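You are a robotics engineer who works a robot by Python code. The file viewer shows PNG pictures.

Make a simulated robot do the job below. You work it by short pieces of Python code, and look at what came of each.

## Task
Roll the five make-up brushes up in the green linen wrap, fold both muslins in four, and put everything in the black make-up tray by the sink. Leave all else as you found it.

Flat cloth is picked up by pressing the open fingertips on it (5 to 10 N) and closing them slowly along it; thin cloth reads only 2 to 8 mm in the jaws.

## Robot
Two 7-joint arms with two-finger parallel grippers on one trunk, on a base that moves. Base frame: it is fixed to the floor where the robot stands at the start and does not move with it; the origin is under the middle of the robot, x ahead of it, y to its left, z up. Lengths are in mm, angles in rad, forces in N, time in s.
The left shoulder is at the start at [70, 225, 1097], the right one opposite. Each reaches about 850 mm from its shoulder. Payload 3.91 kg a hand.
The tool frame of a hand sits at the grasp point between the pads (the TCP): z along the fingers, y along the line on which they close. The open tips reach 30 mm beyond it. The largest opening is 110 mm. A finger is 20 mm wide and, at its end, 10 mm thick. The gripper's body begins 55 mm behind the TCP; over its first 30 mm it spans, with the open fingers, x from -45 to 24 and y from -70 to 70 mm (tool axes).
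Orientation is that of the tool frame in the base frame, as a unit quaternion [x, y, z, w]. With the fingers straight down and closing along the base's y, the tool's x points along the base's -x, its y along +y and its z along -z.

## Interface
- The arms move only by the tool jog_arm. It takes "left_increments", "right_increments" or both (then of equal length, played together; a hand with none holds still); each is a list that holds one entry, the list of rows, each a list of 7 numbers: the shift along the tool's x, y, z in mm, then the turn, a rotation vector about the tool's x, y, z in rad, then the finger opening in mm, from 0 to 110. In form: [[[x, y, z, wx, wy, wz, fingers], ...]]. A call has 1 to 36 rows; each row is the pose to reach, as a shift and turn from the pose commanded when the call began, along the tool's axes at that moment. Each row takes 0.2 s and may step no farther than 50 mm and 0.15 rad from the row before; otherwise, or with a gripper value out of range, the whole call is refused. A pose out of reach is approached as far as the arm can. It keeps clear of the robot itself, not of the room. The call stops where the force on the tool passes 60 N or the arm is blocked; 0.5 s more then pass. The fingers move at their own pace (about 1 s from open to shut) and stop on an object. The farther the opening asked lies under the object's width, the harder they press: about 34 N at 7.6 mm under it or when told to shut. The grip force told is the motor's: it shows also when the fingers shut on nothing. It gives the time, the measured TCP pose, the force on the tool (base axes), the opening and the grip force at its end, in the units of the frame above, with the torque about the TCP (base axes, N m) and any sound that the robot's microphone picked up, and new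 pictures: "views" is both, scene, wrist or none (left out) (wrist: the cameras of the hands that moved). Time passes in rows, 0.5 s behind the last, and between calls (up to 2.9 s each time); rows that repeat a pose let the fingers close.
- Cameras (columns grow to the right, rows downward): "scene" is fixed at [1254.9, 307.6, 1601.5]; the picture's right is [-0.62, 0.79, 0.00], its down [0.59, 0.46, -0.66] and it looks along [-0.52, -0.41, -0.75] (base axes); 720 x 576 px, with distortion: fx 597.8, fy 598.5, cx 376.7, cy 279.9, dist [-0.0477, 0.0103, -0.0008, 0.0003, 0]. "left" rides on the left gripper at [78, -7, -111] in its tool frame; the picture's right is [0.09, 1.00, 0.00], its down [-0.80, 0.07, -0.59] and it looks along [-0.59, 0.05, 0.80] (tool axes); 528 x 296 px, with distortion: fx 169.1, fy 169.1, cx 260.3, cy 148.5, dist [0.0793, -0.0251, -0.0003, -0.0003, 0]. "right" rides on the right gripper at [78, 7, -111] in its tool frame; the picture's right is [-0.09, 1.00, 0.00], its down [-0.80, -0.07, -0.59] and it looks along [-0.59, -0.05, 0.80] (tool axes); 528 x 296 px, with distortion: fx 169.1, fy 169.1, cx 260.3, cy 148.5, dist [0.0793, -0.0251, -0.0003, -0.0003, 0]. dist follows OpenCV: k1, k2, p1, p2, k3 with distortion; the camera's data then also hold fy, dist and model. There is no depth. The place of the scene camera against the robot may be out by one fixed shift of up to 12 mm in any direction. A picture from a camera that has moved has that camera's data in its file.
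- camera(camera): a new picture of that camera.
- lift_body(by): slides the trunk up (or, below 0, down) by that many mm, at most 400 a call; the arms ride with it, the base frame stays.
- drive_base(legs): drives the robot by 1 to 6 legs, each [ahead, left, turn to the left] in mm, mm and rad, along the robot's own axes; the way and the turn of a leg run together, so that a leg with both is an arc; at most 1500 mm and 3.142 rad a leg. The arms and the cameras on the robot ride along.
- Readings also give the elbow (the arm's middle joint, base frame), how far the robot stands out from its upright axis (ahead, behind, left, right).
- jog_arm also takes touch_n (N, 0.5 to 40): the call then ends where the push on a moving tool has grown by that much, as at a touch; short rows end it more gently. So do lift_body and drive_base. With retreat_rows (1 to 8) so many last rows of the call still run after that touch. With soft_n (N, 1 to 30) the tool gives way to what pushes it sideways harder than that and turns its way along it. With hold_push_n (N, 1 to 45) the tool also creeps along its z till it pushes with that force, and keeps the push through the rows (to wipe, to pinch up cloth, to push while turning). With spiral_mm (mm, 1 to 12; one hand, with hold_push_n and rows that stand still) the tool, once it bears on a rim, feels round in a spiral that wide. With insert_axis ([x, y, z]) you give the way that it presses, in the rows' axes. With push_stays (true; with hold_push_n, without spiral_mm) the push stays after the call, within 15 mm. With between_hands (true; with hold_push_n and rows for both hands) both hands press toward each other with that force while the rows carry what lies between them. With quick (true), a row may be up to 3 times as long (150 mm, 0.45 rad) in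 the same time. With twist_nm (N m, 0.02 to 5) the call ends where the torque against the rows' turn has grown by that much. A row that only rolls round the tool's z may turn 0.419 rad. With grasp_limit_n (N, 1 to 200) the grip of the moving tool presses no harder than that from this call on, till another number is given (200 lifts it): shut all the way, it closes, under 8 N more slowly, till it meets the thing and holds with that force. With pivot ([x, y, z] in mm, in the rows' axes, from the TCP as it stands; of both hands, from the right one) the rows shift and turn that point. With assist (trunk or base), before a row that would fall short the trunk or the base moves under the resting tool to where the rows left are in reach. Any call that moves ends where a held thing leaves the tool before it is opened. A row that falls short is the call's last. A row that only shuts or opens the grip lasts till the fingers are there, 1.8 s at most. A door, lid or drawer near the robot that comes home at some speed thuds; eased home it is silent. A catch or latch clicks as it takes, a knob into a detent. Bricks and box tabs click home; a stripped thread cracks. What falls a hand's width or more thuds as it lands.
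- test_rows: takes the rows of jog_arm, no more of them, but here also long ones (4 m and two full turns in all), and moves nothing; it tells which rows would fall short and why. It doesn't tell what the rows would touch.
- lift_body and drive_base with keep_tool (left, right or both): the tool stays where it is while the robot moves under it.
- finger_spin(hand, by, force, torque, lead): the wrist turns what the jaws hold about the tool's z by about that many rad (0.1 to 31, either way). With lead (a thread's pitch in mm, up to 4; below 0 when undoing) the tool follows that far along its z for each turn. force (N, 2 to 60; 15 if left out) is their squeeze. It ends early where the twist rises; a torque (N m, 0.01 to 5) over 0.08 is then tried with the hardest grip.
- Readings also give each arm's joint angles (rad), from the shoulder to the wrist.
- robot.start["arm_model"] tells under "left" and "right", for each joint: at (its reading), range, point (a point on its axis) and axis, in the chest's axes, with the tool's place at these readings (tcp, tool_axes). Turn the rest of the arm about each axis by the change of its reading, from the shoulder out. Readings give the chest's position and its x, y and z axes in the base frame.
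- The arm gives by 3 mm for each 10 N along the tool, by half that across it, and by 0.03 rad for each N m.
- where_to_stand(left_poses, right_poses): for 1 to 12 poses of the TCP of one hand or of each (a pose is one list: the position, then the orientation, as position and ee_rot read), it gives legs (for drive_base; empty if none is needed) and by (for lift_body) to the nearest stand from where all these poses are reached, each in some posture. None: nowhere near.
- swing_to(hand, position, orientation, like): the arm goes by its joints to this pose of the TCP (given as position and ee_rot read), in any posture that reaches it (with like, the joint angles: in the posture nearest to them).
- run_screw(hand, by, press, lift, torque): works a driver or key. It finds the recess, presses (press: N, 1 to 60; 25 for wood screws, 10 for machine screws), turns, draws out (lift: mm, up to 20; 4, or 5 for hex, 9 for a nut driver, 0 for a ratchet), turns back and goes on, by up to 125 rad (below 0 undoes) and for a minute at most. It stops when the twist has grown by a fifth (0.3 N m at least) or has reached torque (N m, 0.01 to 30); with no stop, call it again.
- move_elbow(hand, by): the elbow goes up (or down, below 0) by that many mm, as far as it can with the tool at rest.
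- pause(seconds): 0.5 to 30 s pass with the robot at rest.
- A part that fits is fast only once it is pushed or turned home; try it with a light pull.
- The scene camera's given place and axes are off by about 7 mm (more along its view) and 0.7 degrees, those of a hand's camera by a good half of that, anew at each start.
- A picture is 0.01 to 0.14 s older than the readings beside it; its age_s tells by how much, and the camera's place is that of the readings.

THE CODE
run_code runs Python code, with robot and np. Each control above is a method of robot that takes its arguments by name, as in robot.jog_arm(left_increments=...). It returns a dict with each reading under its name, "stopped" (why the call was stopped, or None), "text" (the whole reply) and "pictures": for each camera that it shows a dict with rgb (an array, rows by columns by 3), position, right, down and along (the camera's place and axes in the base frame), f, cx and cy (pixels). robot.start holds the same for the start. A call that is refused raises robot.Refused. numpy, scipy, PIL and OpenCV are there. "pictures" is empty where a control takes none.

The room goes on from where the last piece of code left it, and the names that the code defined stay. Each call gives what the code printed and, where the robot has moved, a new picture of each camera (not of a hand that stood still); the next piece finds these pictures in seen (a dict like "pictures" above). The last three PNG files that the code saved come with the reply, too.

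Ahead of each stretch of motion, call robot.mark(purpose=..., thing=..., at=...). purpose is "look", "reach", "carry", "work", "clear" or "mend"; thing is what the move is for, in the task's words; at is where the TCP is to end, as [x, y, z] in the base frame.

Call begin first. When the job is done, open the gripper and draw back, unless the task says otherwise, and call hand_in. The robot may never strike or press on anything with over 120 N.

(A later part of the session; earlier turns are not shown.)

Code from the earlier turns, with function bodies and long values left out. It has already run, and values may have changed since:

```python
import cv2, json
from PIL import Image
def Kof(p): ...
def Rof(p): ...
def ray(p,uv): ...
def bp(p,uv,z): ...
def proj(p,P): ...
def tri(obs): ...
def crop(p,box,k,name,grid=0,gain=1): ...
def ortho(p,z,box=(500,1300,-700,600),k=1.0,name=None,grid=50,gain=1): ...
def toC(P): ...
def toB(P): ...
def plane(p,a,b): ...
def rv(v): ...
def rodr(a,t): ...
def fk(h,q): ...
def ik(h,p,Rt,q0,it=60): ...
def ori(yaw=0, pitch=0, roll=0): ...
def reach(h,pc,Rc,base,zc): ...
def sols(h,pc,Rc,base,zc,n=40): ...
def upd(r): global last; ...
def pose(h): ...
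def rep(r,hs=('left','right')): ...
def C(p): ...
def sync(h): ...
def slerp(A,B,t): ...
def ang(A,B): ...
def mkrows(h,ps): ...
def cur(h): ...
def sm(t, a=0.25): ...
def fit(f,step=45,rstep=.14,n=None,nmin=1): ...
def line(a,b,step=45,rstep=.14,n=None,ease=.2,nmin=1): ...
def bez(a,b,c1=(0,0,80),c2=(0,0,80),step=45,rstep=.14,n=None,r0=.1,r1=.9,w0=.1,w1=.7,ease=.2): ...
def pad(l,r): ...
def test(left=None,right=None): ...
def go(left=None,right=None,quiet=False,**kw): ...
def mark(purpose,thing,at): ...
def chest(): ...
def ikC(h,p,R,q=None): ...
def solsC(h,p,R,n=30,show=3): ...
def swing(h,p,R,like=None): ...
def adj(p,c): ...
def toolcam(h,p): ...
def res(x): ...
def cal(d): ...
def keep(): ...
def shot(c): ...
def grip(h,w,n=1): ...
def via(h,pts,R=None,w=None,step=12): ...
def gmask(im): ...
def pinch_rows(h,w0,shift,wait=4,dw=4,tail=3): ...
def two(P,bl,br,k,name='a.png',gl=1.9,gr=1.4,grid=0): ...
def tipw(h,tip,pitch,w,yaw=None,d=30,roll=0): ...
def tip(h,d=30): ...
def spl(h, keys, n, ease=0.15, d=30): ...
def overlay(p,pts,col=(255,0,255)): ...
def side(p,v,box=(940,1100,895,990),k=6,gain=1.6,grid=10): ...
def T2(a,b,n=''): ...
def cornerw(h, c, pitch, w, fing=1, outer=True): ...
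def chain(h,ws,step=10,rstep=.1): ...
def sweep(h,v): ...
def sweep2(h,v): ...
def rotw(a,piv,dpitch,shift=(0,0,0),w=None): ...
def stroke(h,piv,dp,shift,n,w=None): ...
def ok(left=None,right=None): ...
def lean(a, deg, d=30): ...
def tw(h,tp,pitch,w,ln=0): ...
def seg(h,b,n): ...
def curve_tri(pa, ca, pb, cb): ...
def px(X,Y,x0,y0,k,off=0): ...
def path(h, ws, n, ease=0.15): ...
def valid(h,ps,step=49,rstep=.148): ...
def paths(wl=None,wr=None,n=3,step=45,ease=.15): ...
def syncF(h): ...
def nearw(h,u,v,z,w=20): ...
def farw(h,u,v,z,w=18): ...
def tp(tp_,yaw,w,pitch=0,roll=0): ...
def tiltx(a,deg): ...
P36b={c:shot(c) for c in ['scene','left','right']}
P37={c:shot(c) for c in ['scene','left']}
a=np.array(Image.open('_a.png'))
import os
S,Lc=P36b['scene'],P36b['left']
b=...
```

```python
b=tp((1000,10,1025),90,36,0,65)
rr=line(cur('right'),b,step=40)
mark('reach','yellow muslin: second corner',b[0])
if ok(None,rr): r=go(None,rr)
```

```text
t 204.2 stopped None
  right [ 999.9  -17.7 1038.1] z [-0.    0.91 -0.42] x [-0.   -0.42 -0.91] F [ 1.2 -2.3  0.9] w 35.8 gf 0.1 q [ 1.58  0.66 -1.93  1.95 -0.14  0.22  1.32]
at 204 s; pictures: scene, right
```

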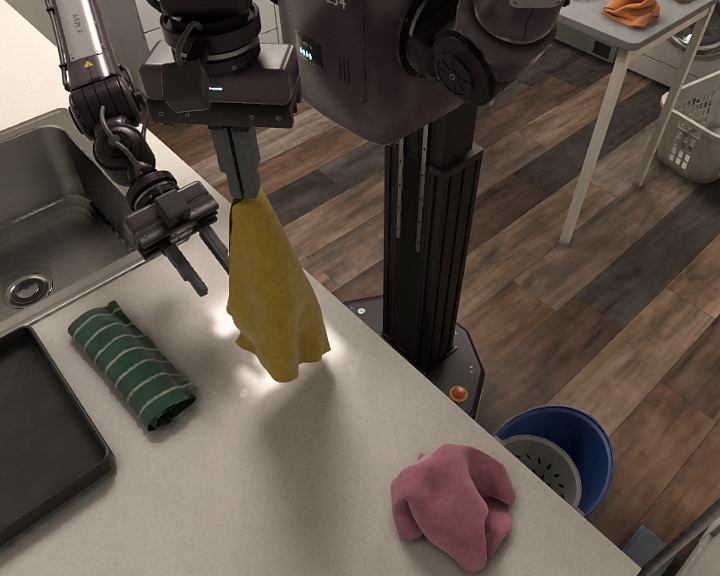

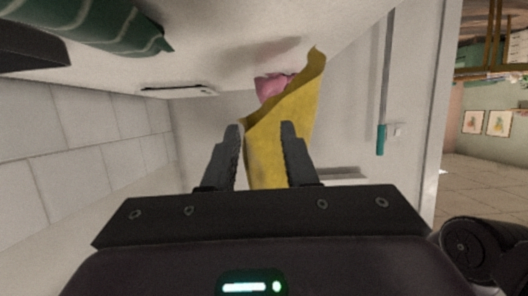

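```python
P38={c:shot(c) for c in ['scene','left','right']}
crop(P38['scene'],(190,160,380,400),4,'_a.png',gain=1.4,grid=20)
crop(P38['left'],(210,20,320,140),8,'_b.png',gain=1.6,grid=10)
a=np.array(Image.open('_a.png'));b=np.array(Image.open('_b.png'));import os;os.remove('_a.png');os.remove('_b.png')
Image.fromarray(np.hstack([a,b])).save('a.png')
crop(P38['right'],(180,50,350,200),7,'b.png',gain=1.6,grid=10)
```

```text
at 206 s; pictures: a.png, b.png
```

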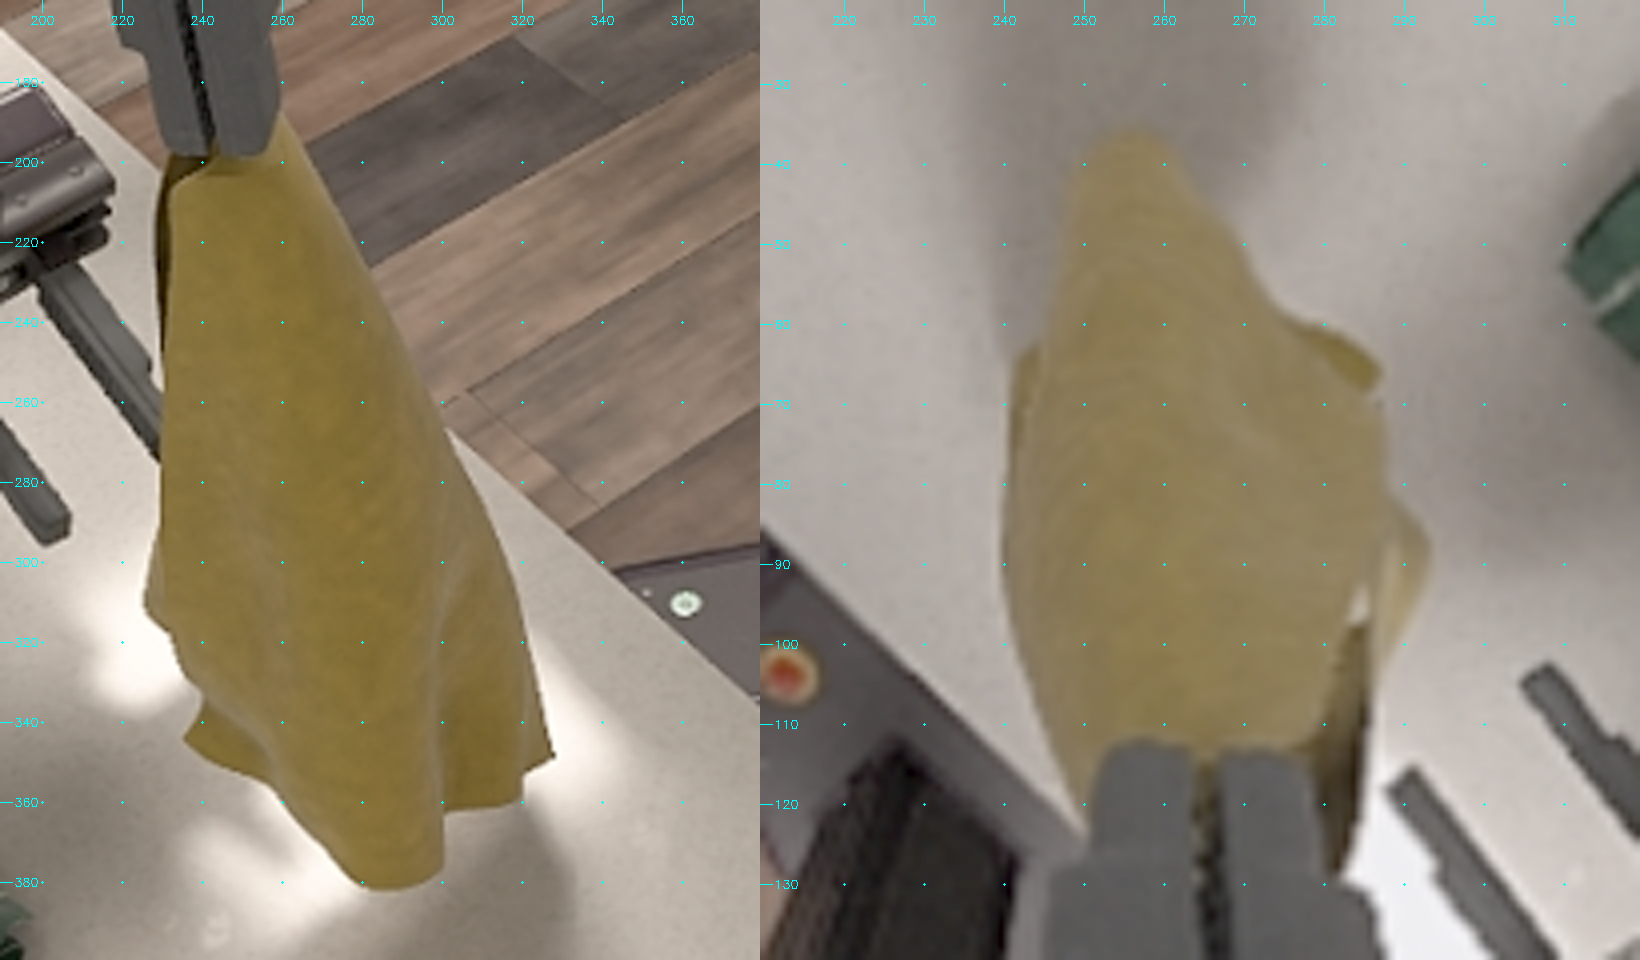

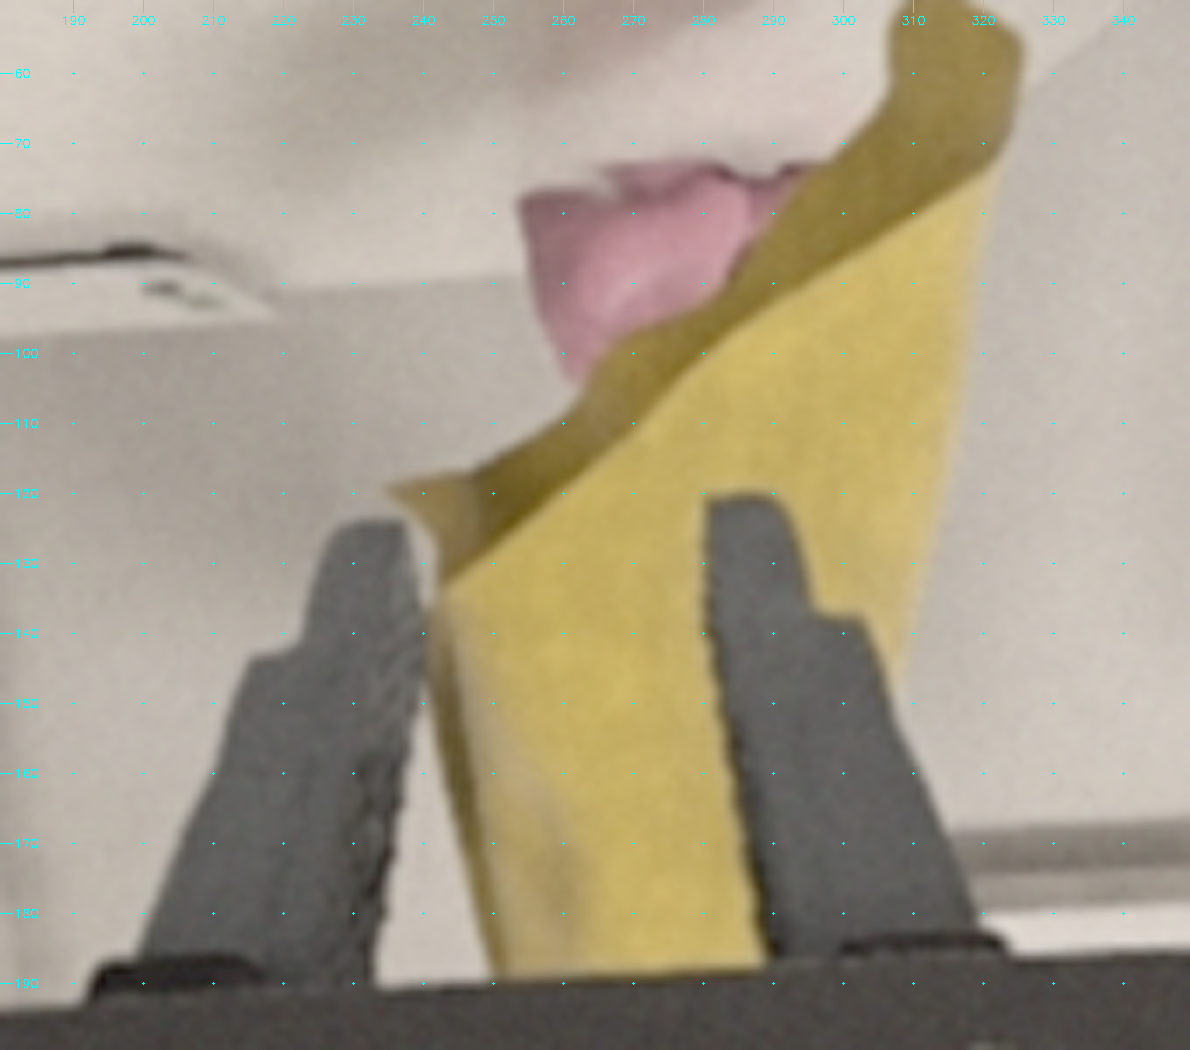

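```python
S,Lc,Rc=P38['scene'],P38['left'],P38['right']
crop(Rc,(220,30,340,200),6,'a.png',gain=1.3,grid=10)
print('Y2',tri([(S,(235.2,344)),(Lc,(287,66)),(Rc,(234.5,119.3))]))
print('Y3',tri([(S,(328.3,348.7)),(Rc,(314.5,45))]))
print('Y4',tri([(S,(226,312)),(Lc,(293.5,89)),(Rc,(243,133))]))
print('Y4',tri([(Lc,(289,82.5)),(Rc,(243,133))]))
print('Y4',tri([(Lc,(293.5,89)),(Rc,(247,130))]))
print('Y4',tri([(S,(232,318)),(Rc,(243,133))]))
print(tip('left'))
ortho(Lc,1030,box=(920,1100,30,220),k=5,name='b.png',grid=10,gain=1.6)
```

```text
Y2 (array([1037.51,   96.79, 1013.92]), [array([-0.5,  0.5]), array([-0.5,  0.5]), array([-0.4,  0.2])])
Y3 (array([921.27, 123.9 , 922.48]), [array([ 0.8, -1.1]), array([-1.3, -0.5])])
Y4 (array([1022.04,   58.25, 1029.18]), [array([-1., -1.]), array([-0.8, -0.2]), array([-0.7, -0.4])])
Y4 (array([1023.9 ,   74.24, 1031.33]), [array([-0.1,  0.1]), array([-0.2,  0. ])])
Y4 (array([1019.41,   56.05, 1026.26]), [array([-1.4,  1. ]), array([-2.9,  0.2])])
Y4 (array([1023.19,   74.84, 1031.5 ]), [array([-0.4,  0.2]), array([0.4, 0. ])])
[1000.  130. 1250.]
at 206 s; pictures: a.png, b.png
```

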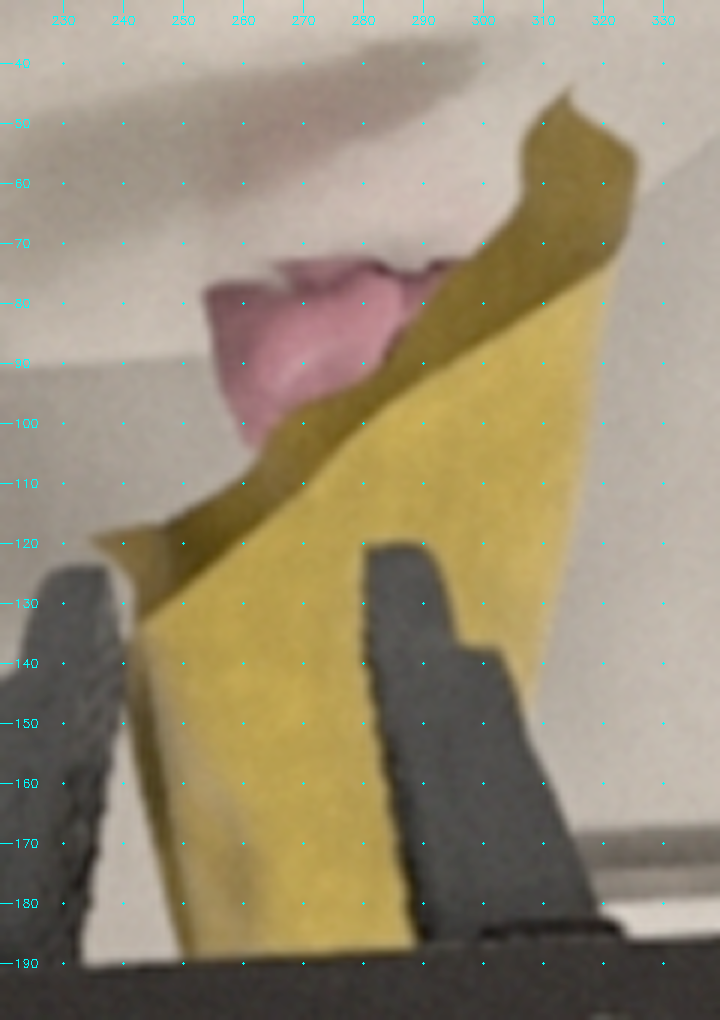

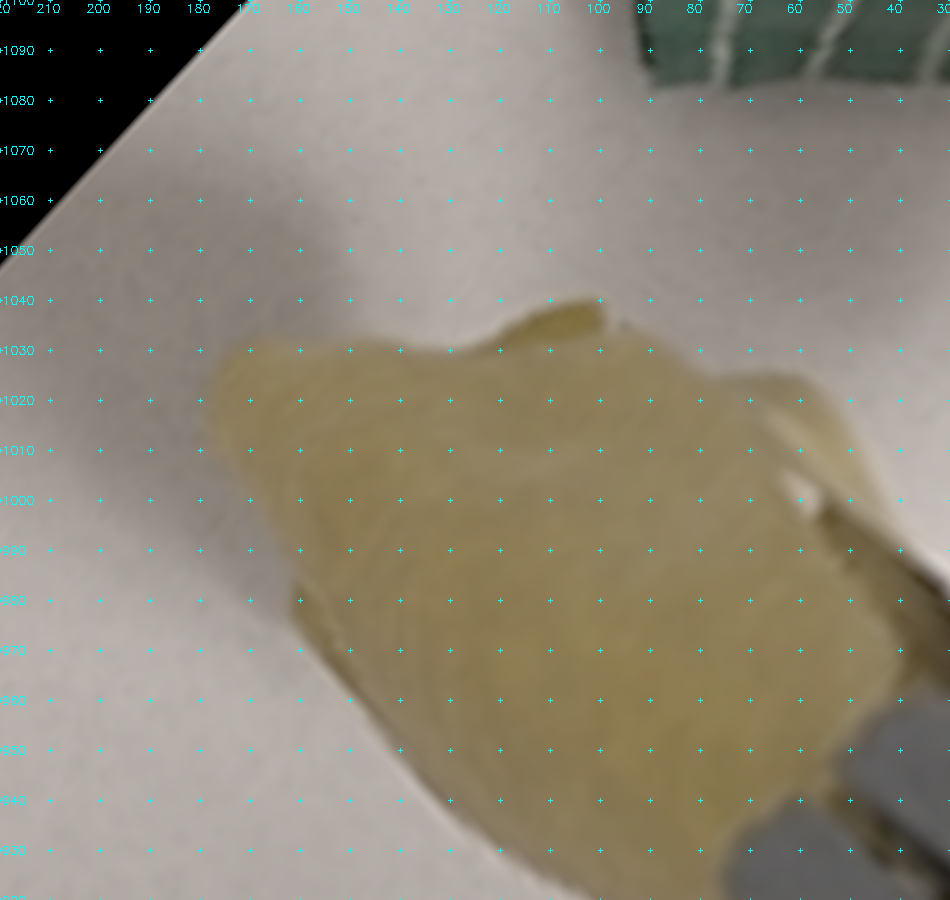

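```python
Rg=rv([0,0,np.radians(24)])@ori(90,0,70)
print(Rg.round(2))
tg=np.array([1032,112,1023.])
def at(t,R,w): return (np.array(t,float)-30*R[:,2],R,w)
pre=at(tg-32*Rg[:,2],Rg,24)
mid=at(tg-75*Rg[:,2]+np.array([-8,0,-8]),slerp(cur('right')[1],Rg,.75),28)
_,rr=paths(None,[mid,pre],n=6,step=25)
print(len(rr),[ (a[0]+30*a[1][:,2]).round() for a in rr])
mark('reach','yellow muslin: second corner',pre[0])
if ok(None,rr): r=go(None,rr)
P39={c:shot(c) for c in ['scene','left','right']}
def sl(P,bs,bl,br,ks=5,kl=9,kr=6,name='a.png'):
    ims=[]
    for c,b,k,g in (('scene',bs,ks,1.4),('left',bl,kl,1.6),('right',br,kr,1.4)):
        if b is None: continue
        crop(P[c],b,k,'_t.png',gain=g,grid=10);ims.append(np.array(Image.open('_t.png')))
    os.remove('_t.png');H=max(len(a) for a in ims)
    Image.fromarray(np.hstack([np.pad(a,((0,H-len(a)),(0,4),(0,0))) for a in ims])).save(name)
sl(P39,(190,280,290,390),(255,35,325,110),(215,70,305,180),6,8,6)
```

```text
[[ 0.14 -0.91 -0.38]
 [-0.31 -0.41  0.86]
 [-0.94  0.   -0.34]]
7 [array([1011.,   12., 1029.]), array([1031.,   20., 1035.]), array([1045.,   30., 1039.]), array([1052.,   42., 1040.]), array([1052.,   56., 1040.]), array([1048.,   75., 1036.]), array([1044.,   85., 1034.])]
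t 207.5 stopped None
  right [1055.5   59.5 1044. ] z [-0.38  0.86 -0.34] x [ 0.14 -0.31 -0.94] F [ 0.3 -2.4  1. ] w 24.6 gf 0.1 q [ 1.52  0.23 -1.88  1.28 -0.17  0.87  1.21]
at 208 s; pictures: scene, right, a.png
```

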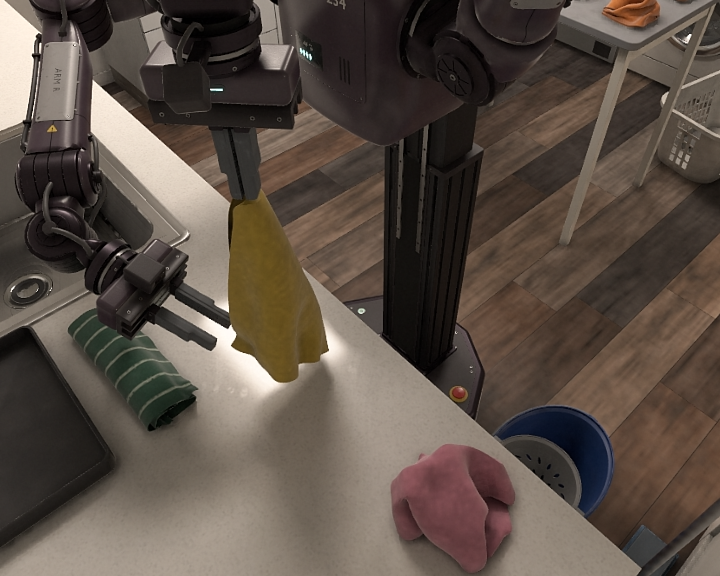

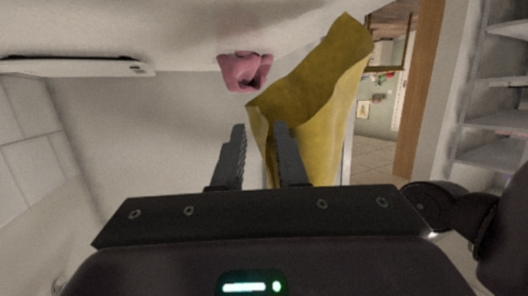

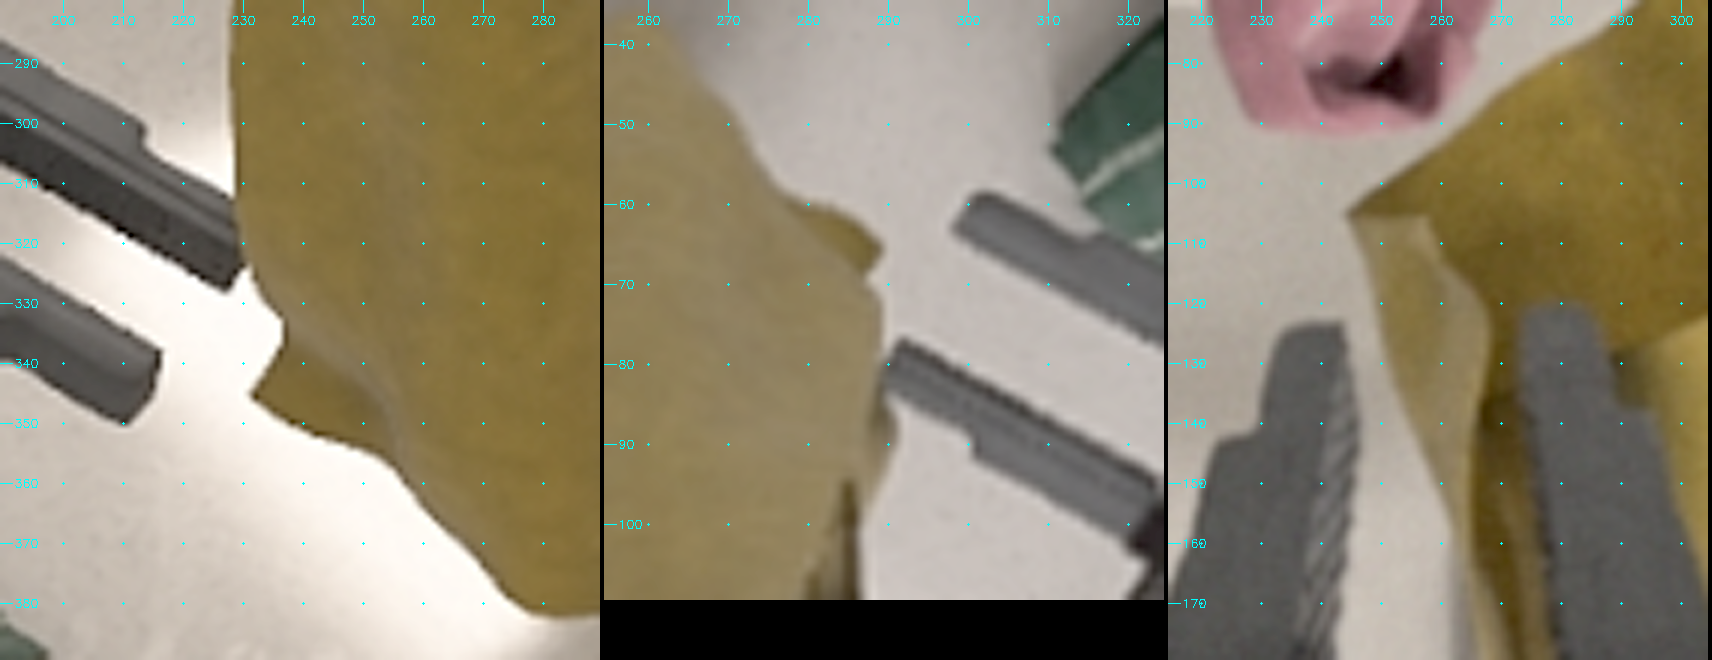

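```python
P40={c:shot(c) for c in ['scene','left','right']}
sl(P40,(190,280,290,390),(255,35,325,110),(215,70,305,180),6,8,6)
S,Lc,Rc=P39['scene'],P39['left'],P39['right']
Y2,e=tri([(S,(231,345.3)),(Lc,(289.5,65.5)),(Rc,(244.5,105))]);print(Y2,e)
p,R=pose('right');print('tool',R.T@(Y2-p))
```

```text
[1045.09   94.97 1011.37] [array([-2.1,  3.2]), array([ 0.6, -1.3]), array([7.4, 1.7])]
tool [18.21 -4.9  45.53]
at 210 s; pictures: a.png
```

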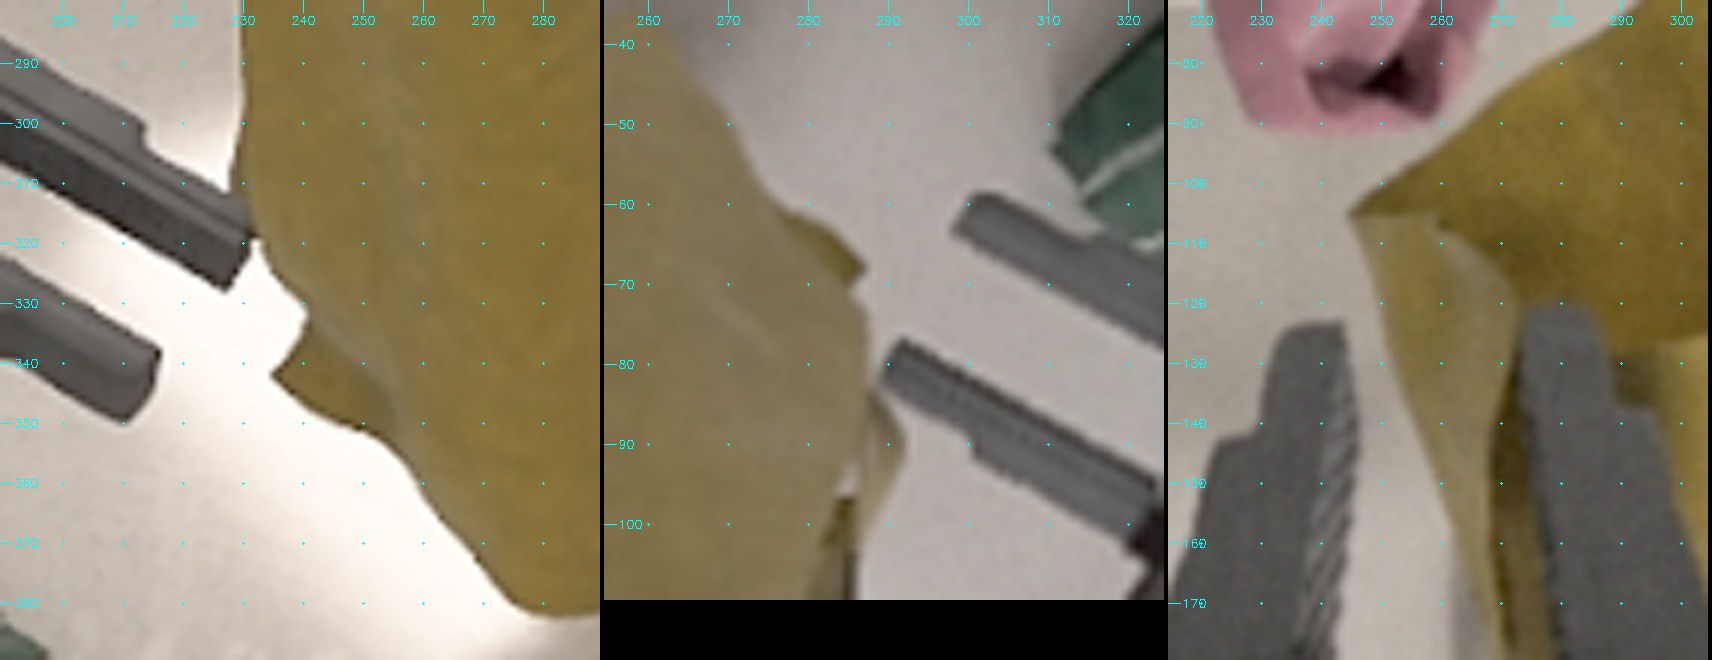

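```python
p,R=pose('right')
for P,obs in ((P39,[(231,345.3),(289.5,65.5),(257.5,105.5)]),(P40,[(234.5,342),(287.5,68),(260.5,106)])):
    Y2,e=tri([(P[c],o) for c,o in zip(['scene','left','right'],obs)]);print(Y2,e,'tool',R.T@(Y2-p))
for P,obs in ((P39,[(237,333),(268,122)]),(P40,[(240.5,331),(272,120)])):
    Y,e=tri([(P[c],o) for c,o in zip(['scene','right'],obs)]);print(Y,e,'tool',R.T@(Y-p))
for P,obs in ((P39,[(254,356),(244.5,105)]),):
    Y,e=tri([(P[c],o) for c,o in zip(['scene','right'],obs)]);print(Y,e,'tool',R.T@(Y-p))
```

```text
[1041.3    93.07 1010.93] [array([-0.2,  0.6]), array([-0.4,  0.9]), array([-1. ,  0.3])] tool [18.68 -0.66 45.5 ]
[1036.57   93.18 1012.03] [array([-0.6,  1.2]), array([-0.2,  0.3]), array([0.8, 0.7])] tool [16.96  3.61 47.03]
[1029.96   94.51 1027.22] [array([-0.1,  0.2]), array([0.3, 0.1])] tool [ 1.35  9.11 45.53]
[1025.28   94.37 1025.97] [array([-0.2,  0.6]), array([0.7, 0.4])] tool [ 1.92 13.44 47.62]
[1035.93  128.6  1012.99] [array([-2.5,  4.6]), array([5.2, 2. ])] tool [  4.94 -10.23  77.36]
at 210 s; pictures: none, as the robot has not moved
```

```python
p,R,w=cur('right')
rr=[(p+R@np.array(d,float),R,w_) for d,w_ in [((5,4,4),28),((9,6,13),28),((9,5,24),28),((9,3,32),26),((9,3,34),18),((9,3,34),0),((9,3,34),0)]]
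mark('reach','yellow muslin: second corner',rr[-1][0])
if ok(None,rr): r=go(None,rr,grasp_limit_n=25)
P41={c:shot(c) for c in ['scene','left','right']}
sl(P41,(190,280,290,390),(255,35,325,110),(215,70,305,180),6,8,6)
```

```text
t 213.0 stopped None
  right [1041.3   84.6 1023.6] z [-0.38  0.86 -0.34] x [ 0.14 -0.31 -0.94] F [ 0.9 -3.2  1. ] w 1.8 gf 20.8 q [ 1.5   0.16 -1.92  1.26 -0.11  0.82  1.24]
at 213 s; pictures: scene, right, a.png
```

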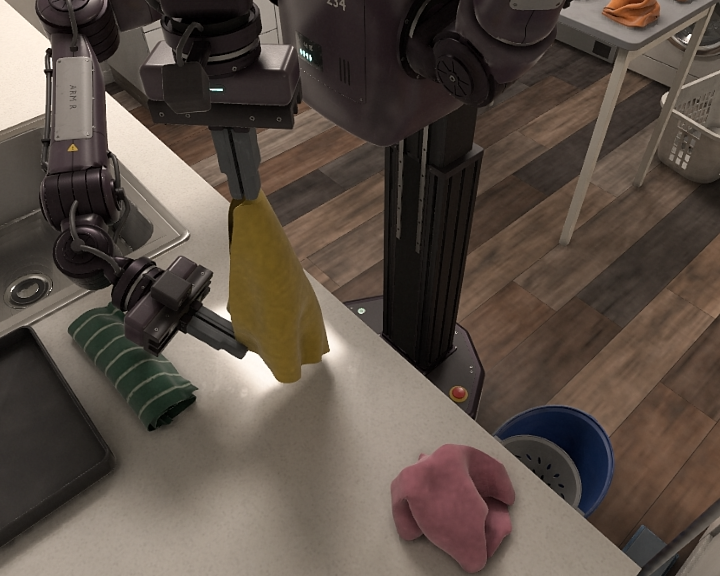

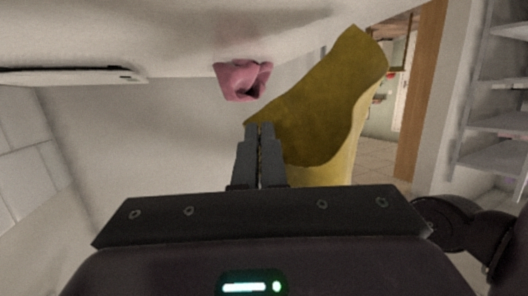

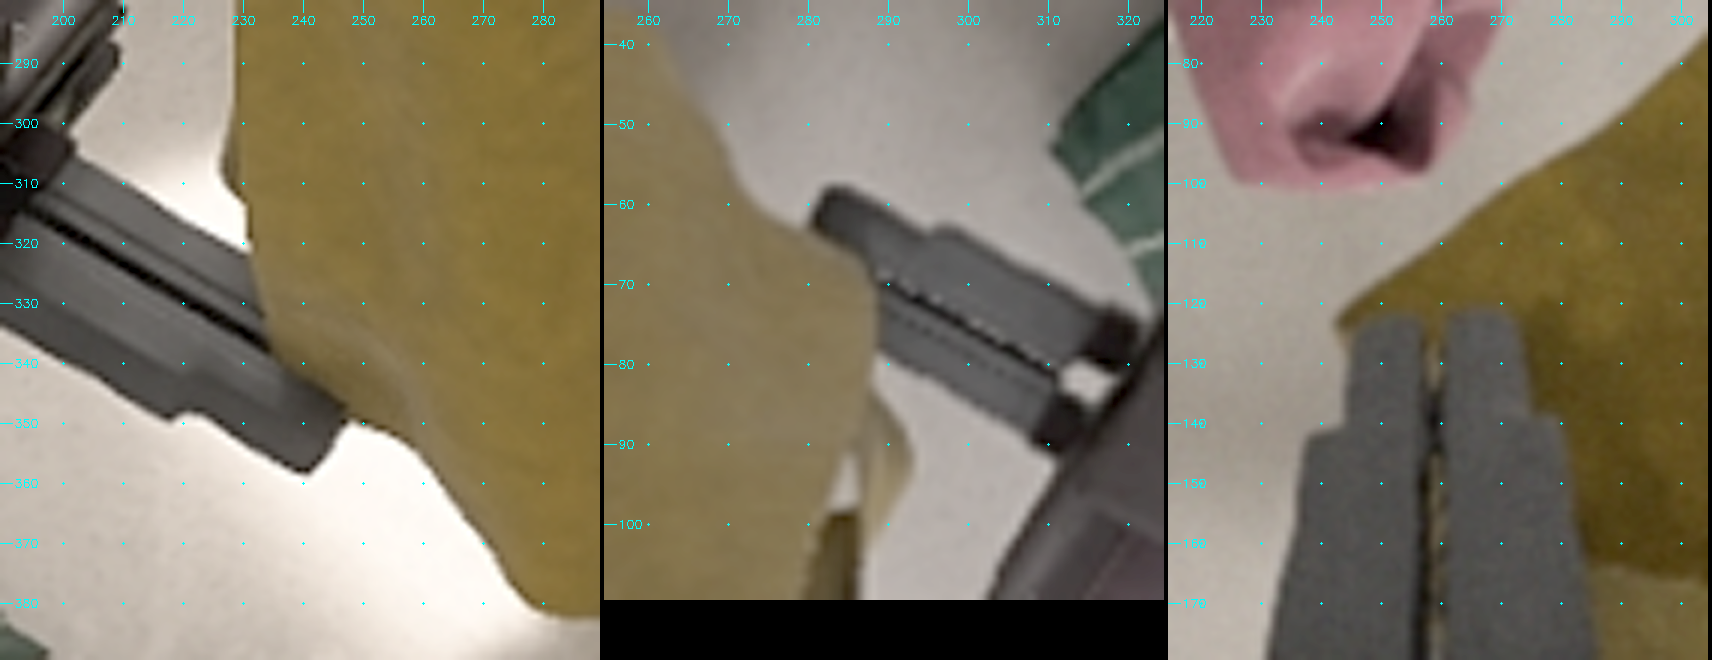

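```python
L0,R0_=cur('left'),cur('right')
tl0=tip('left');tr0=tip('right')
tl1=np.array([1040,62,1190.]);tr1=np.array([1040,-160,1190.])
RL1=ori(-230);RR1=ori(90,0,12)
d0=tr0-tl0;d1=tr1-tl1;n0,n1=np.linalg.norm(d0),np.linalg.norm(d1);print(n0,n1)
ax=np.cross(d0,d1);th=np.arctan2(np.linalg.norm(ax),d0@d1);ax/=np.linalg.norm(ax)
N=15;l=[];rr=[]
for i in range(1,N+1):
    s=sm(i/N,.2)
    tl=tl0+(tl1-tl0)*np.array([s,s,s**1.5])
    ln=n0+(n1-n0)*s-22*np.sin(np.pi*s)**.7 if s<1 else n1
    tr=tl+rv(ax*th*s)@d0/n0*ln
    l.append(at(tl,slerp(L0[1],RL1,s),0));rr.append(at(tr,slerp(R0_[1],RR1,s),0))
print(valid('left',l,45),valid('right',rr,45))
print(np.array([a[0]+30*a[1][:,2] for a in rr]).round())
print(ok(l,rr))
for h,ps in (('left',[tp((865,62,1020),-230,0),tp((1040,62,915),-230,0,-15)]),('right',[tp((865,-160,1020),90,0,0,12),tp((1040,-160,915),90,0,-15,0)])):
    for a in ps: print(h,ikC(h,a[0],a[1]))
```

```text
238.87297203922074 222.0
True True
[[1030.  104. 1017.]
 [1031.   88. 1023.]
 [1032.   61. 1032.]
 [1034.   31. 1043.]
 [1035.    4. 1055.]
 [1036.  -22. 1068.]
 [1037.  -46. 1082.]
 [1038.  -68. 1096.]
 [1039.  -89. 1111.]
 [1039. -107. 1127.]
 [1040. -124. 1144.]
 [1040. -139. 1162.]
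 [1040. -150. 1177.]
 [1040. -157. 1187.]
 [1040. -160. 1190.]]
True
left (array([ 2.06,  0.91, -1.81,  2.48, -1.44,  0.32, -0.89]), False)
left (array([ 2.06,  0.32, -2.54,  1.61, -0.87,  0.68, -1.26]), True)
right (array([ 2.28,  0.6 , -2.01,  2.46, -0.9 ,  0.29,  1.88]), True)
right (array([ 1.99,  0.05, -2.4 ,  1.47, -0.84,  0.75,  1.41]), True)
at 216 s; pictures: scene
```

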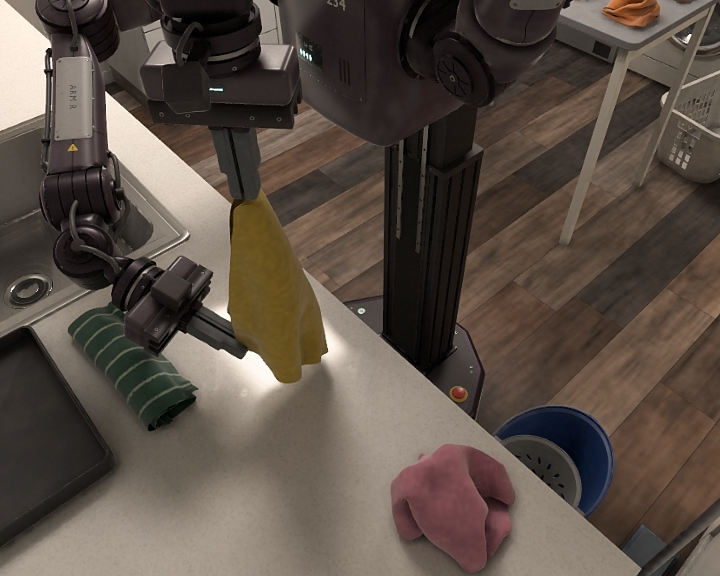

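```python
mark('work','yellow muslin: spread by two corners',rr[-1][0])
r=go(l,rr)
```

```text
t 219.5 stopped None
  left [1039.    61.6 1218.6] z [-0. -0. -1.] x [ 0.64 -0.77  0.  ] F [-0.6  0.9 -0.6] w 1.6 gf 21.0 q [ 2.7   0.44 -2.38  1.77 -1.22  0.92 -1.37]
  right [1040.1 -166.8 1219.7] z [ 0.    0.21 -0.98] x [ 0.   -0.98 -0.21] F [-0.2  0.9 -0.3] w 1.8 gf 21.1 q [ 2.55  0.4  -2.15  1.73 -1.01  0.9   1.42]
at 220 s; pictures: scene, right, left
```

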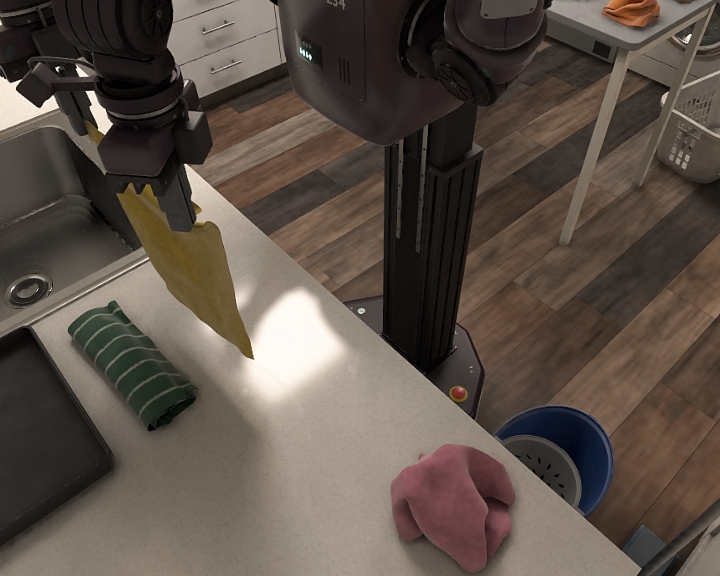

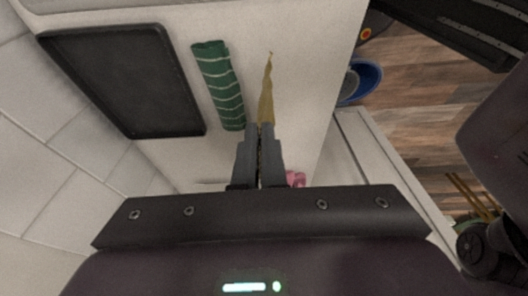

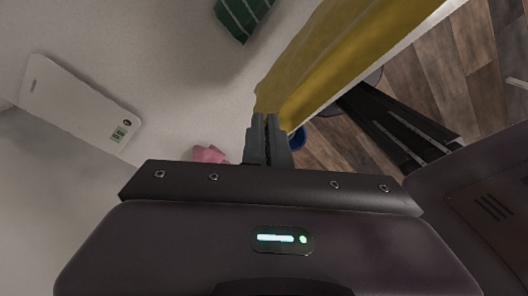

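```python
P42={c:shot(c) for c in ['scene','left','right']}
crop(P42['scene'],(50,90,290,380),4,'a.png',gain=1.4,grid=20)
def sideu(p,u,box=(-220,120,900,1240),k=3,gain=1.5,grid=20):
    v0,v1,z0,z1=box;W=int((v1-v0)*k);H=int((z1-z0)*k)
    V,Z=np.meshgrid(v1-(np.arange(W)+.5)/k,z1-(np.arange(H)+.5)/k)
    uv=proj(p,np.c_[np.full(V.size,float(u)),V.ravel(),Z.ravel()])
    o=cv2.remap(p['rgb'],uv[:,0].reshape(H,W).astype(np.float32),uv[:,1].reshape(H,W).astype(np.float32),cv2.INTER_CUBIC)
    o=np.ascontiguousarray((255*(o/255.)**(1/gain)).astype(np.uint8))
    for x in range(int(np.ceil(v0/grid))*grid,int(v1),grid):
        cv2.putText(o,str(x),(int((v1-x)*k)-14,12),0,.4,(0,255,255),1)
        for z in range(int(np.ceil(z0/grid))*grid,int(z1),grid):
            cv2.drawMarker(o,(int((v1-x)*k),int((z1-z)*k)),(0,255,255),0,4,1); cv2.putText(o,str(z),(2,int((z1-z)*k)+4),0,.4,(0,255,255),1)
    return o
Image.fromarray(sideu(P42['scene'],1040)).save('b.png')
two(P42,(220,0,470,170),(220,30,310,150),4,'c.png')
```

```text
at 220 s; pictures: a.png, b.png, c.png
```

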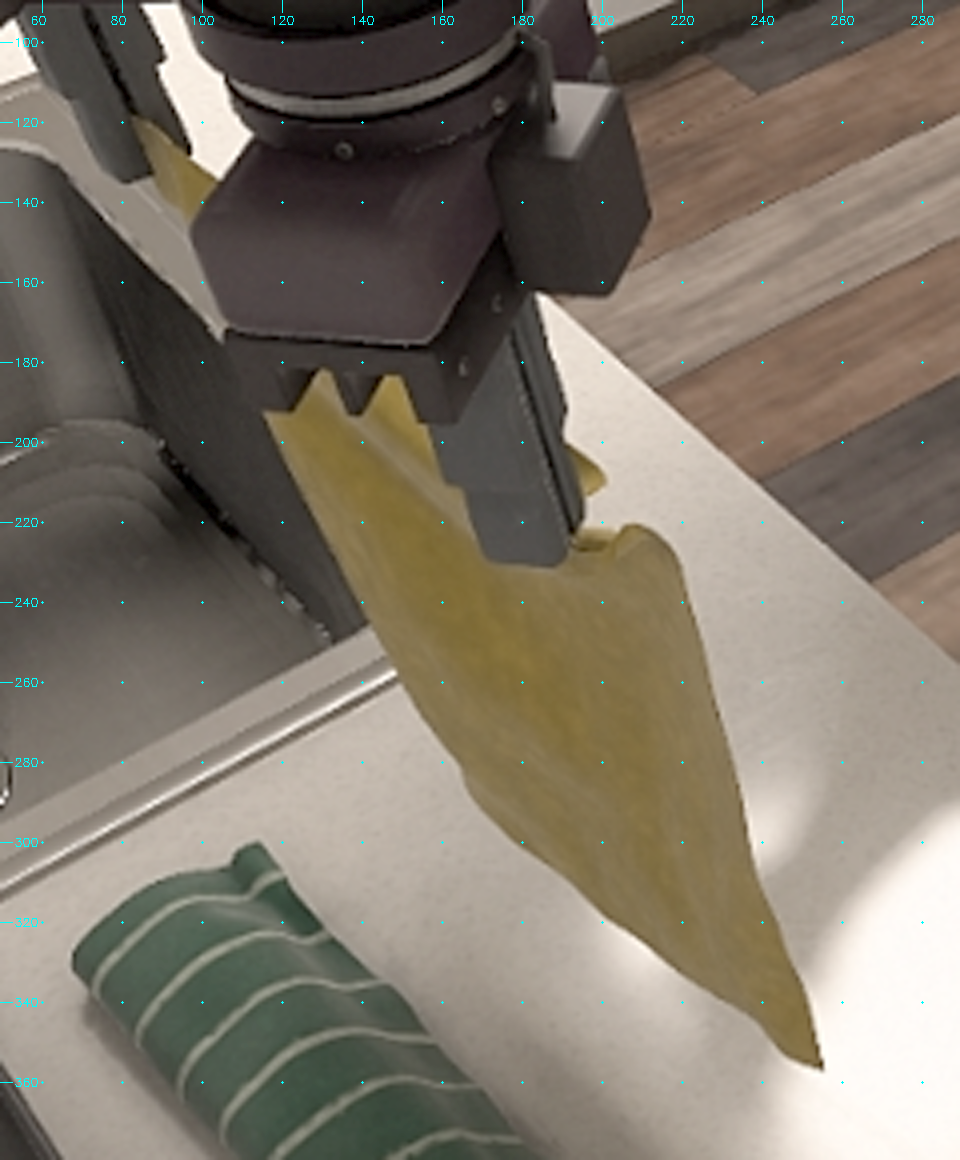

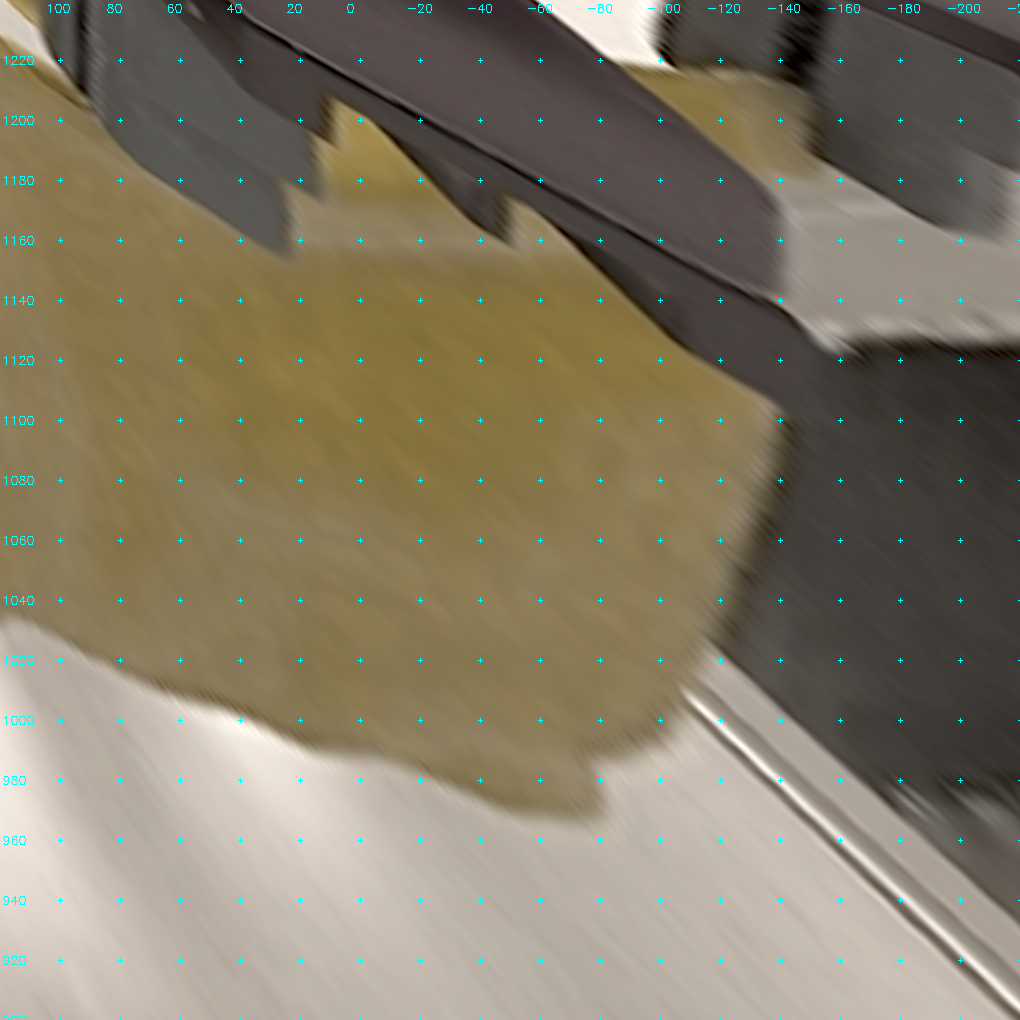

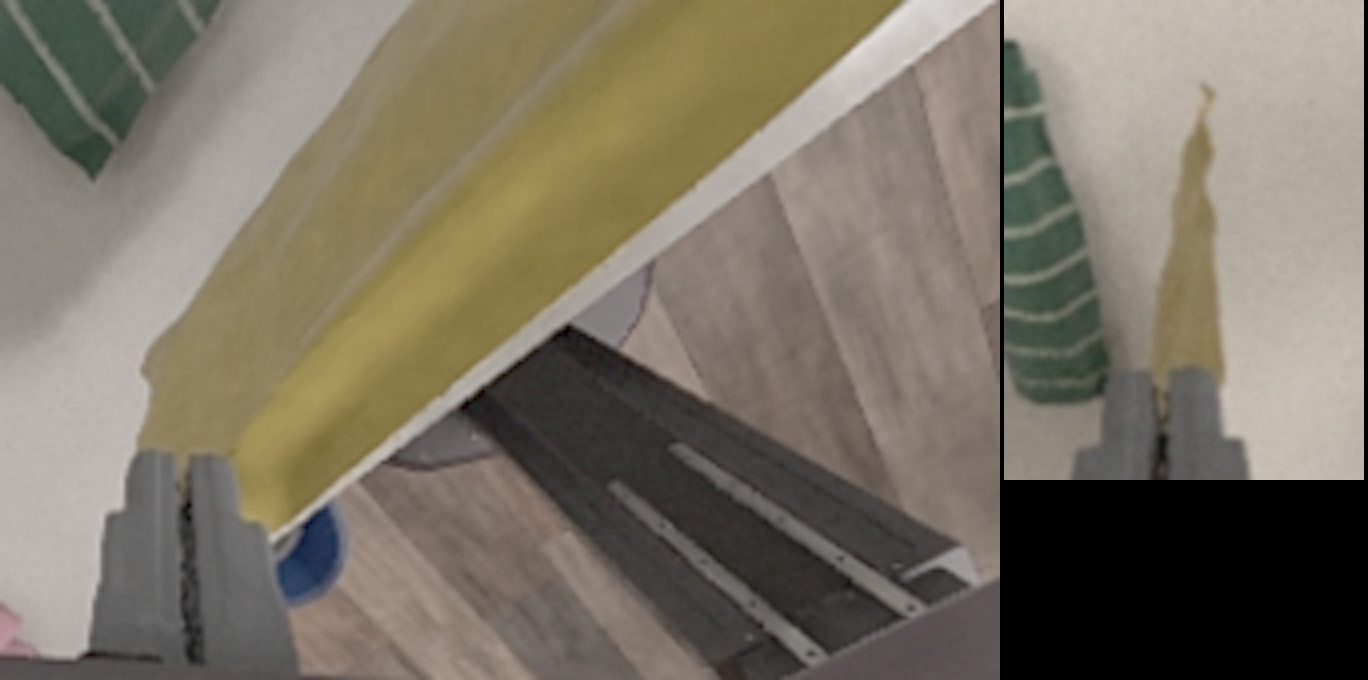

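```python
P43={c:shot(c) for c in ['scene','left','right']}
S,Lc,Rc=P43['scene'],P43['left'],P43['right']
crop(S,(140,170,280,380),5,'a.png',gain=1.4,grid=10)
crop(Lc,(220,0,460,160),6,'b.png',gain=1.6,grid=10)
crop(Rc,(235,35,300,150),8,'c.png',gain=1.4,grid=10)
for q in [(1040,62,1190),(1040,75,960),(1040,-170,960),(1015,62,1190),(1040,87,1190),(1040,-50,1190),(1020,-50,1190)]:
    print(q,[proj(P43[c],np.array(q,float))[0].round(1) for c in ['scene','left','right']])
```

```text
(1040, 62, 1190) [array([180.9, 221.8]), array([263.1, 123.9]), array([269.6, 219. ])]
(1040, 75, 960) [array([231.1, 360. ]), array([256.5,  73.4]), array([265.4, 137.2])]
(1040, -170, 960) [array([137.7, 258.3]), array([381.5, -65.2]), array([256.9,  35.6])]
(1015, 62, 1190) [array([202.4, 210.1]), array([280.8, 139.8]), array([283. , 218.4])]
(1040, 87, 1190) [array([194.2, 234.6]), array([245.1, 139.9]), array([270.1, 223.6])]
(1040, -50, 1190) [array([127.7, 170.8]), array([393.1,   7.7]), array([266.1, 190.2])]
(1020, -50, 1190) [array([144.2, 162.9]), array([404.6,  35.1]), array([280.5, 189.4])]
at 220 s; pictures: a.png, b.png, c.png
```

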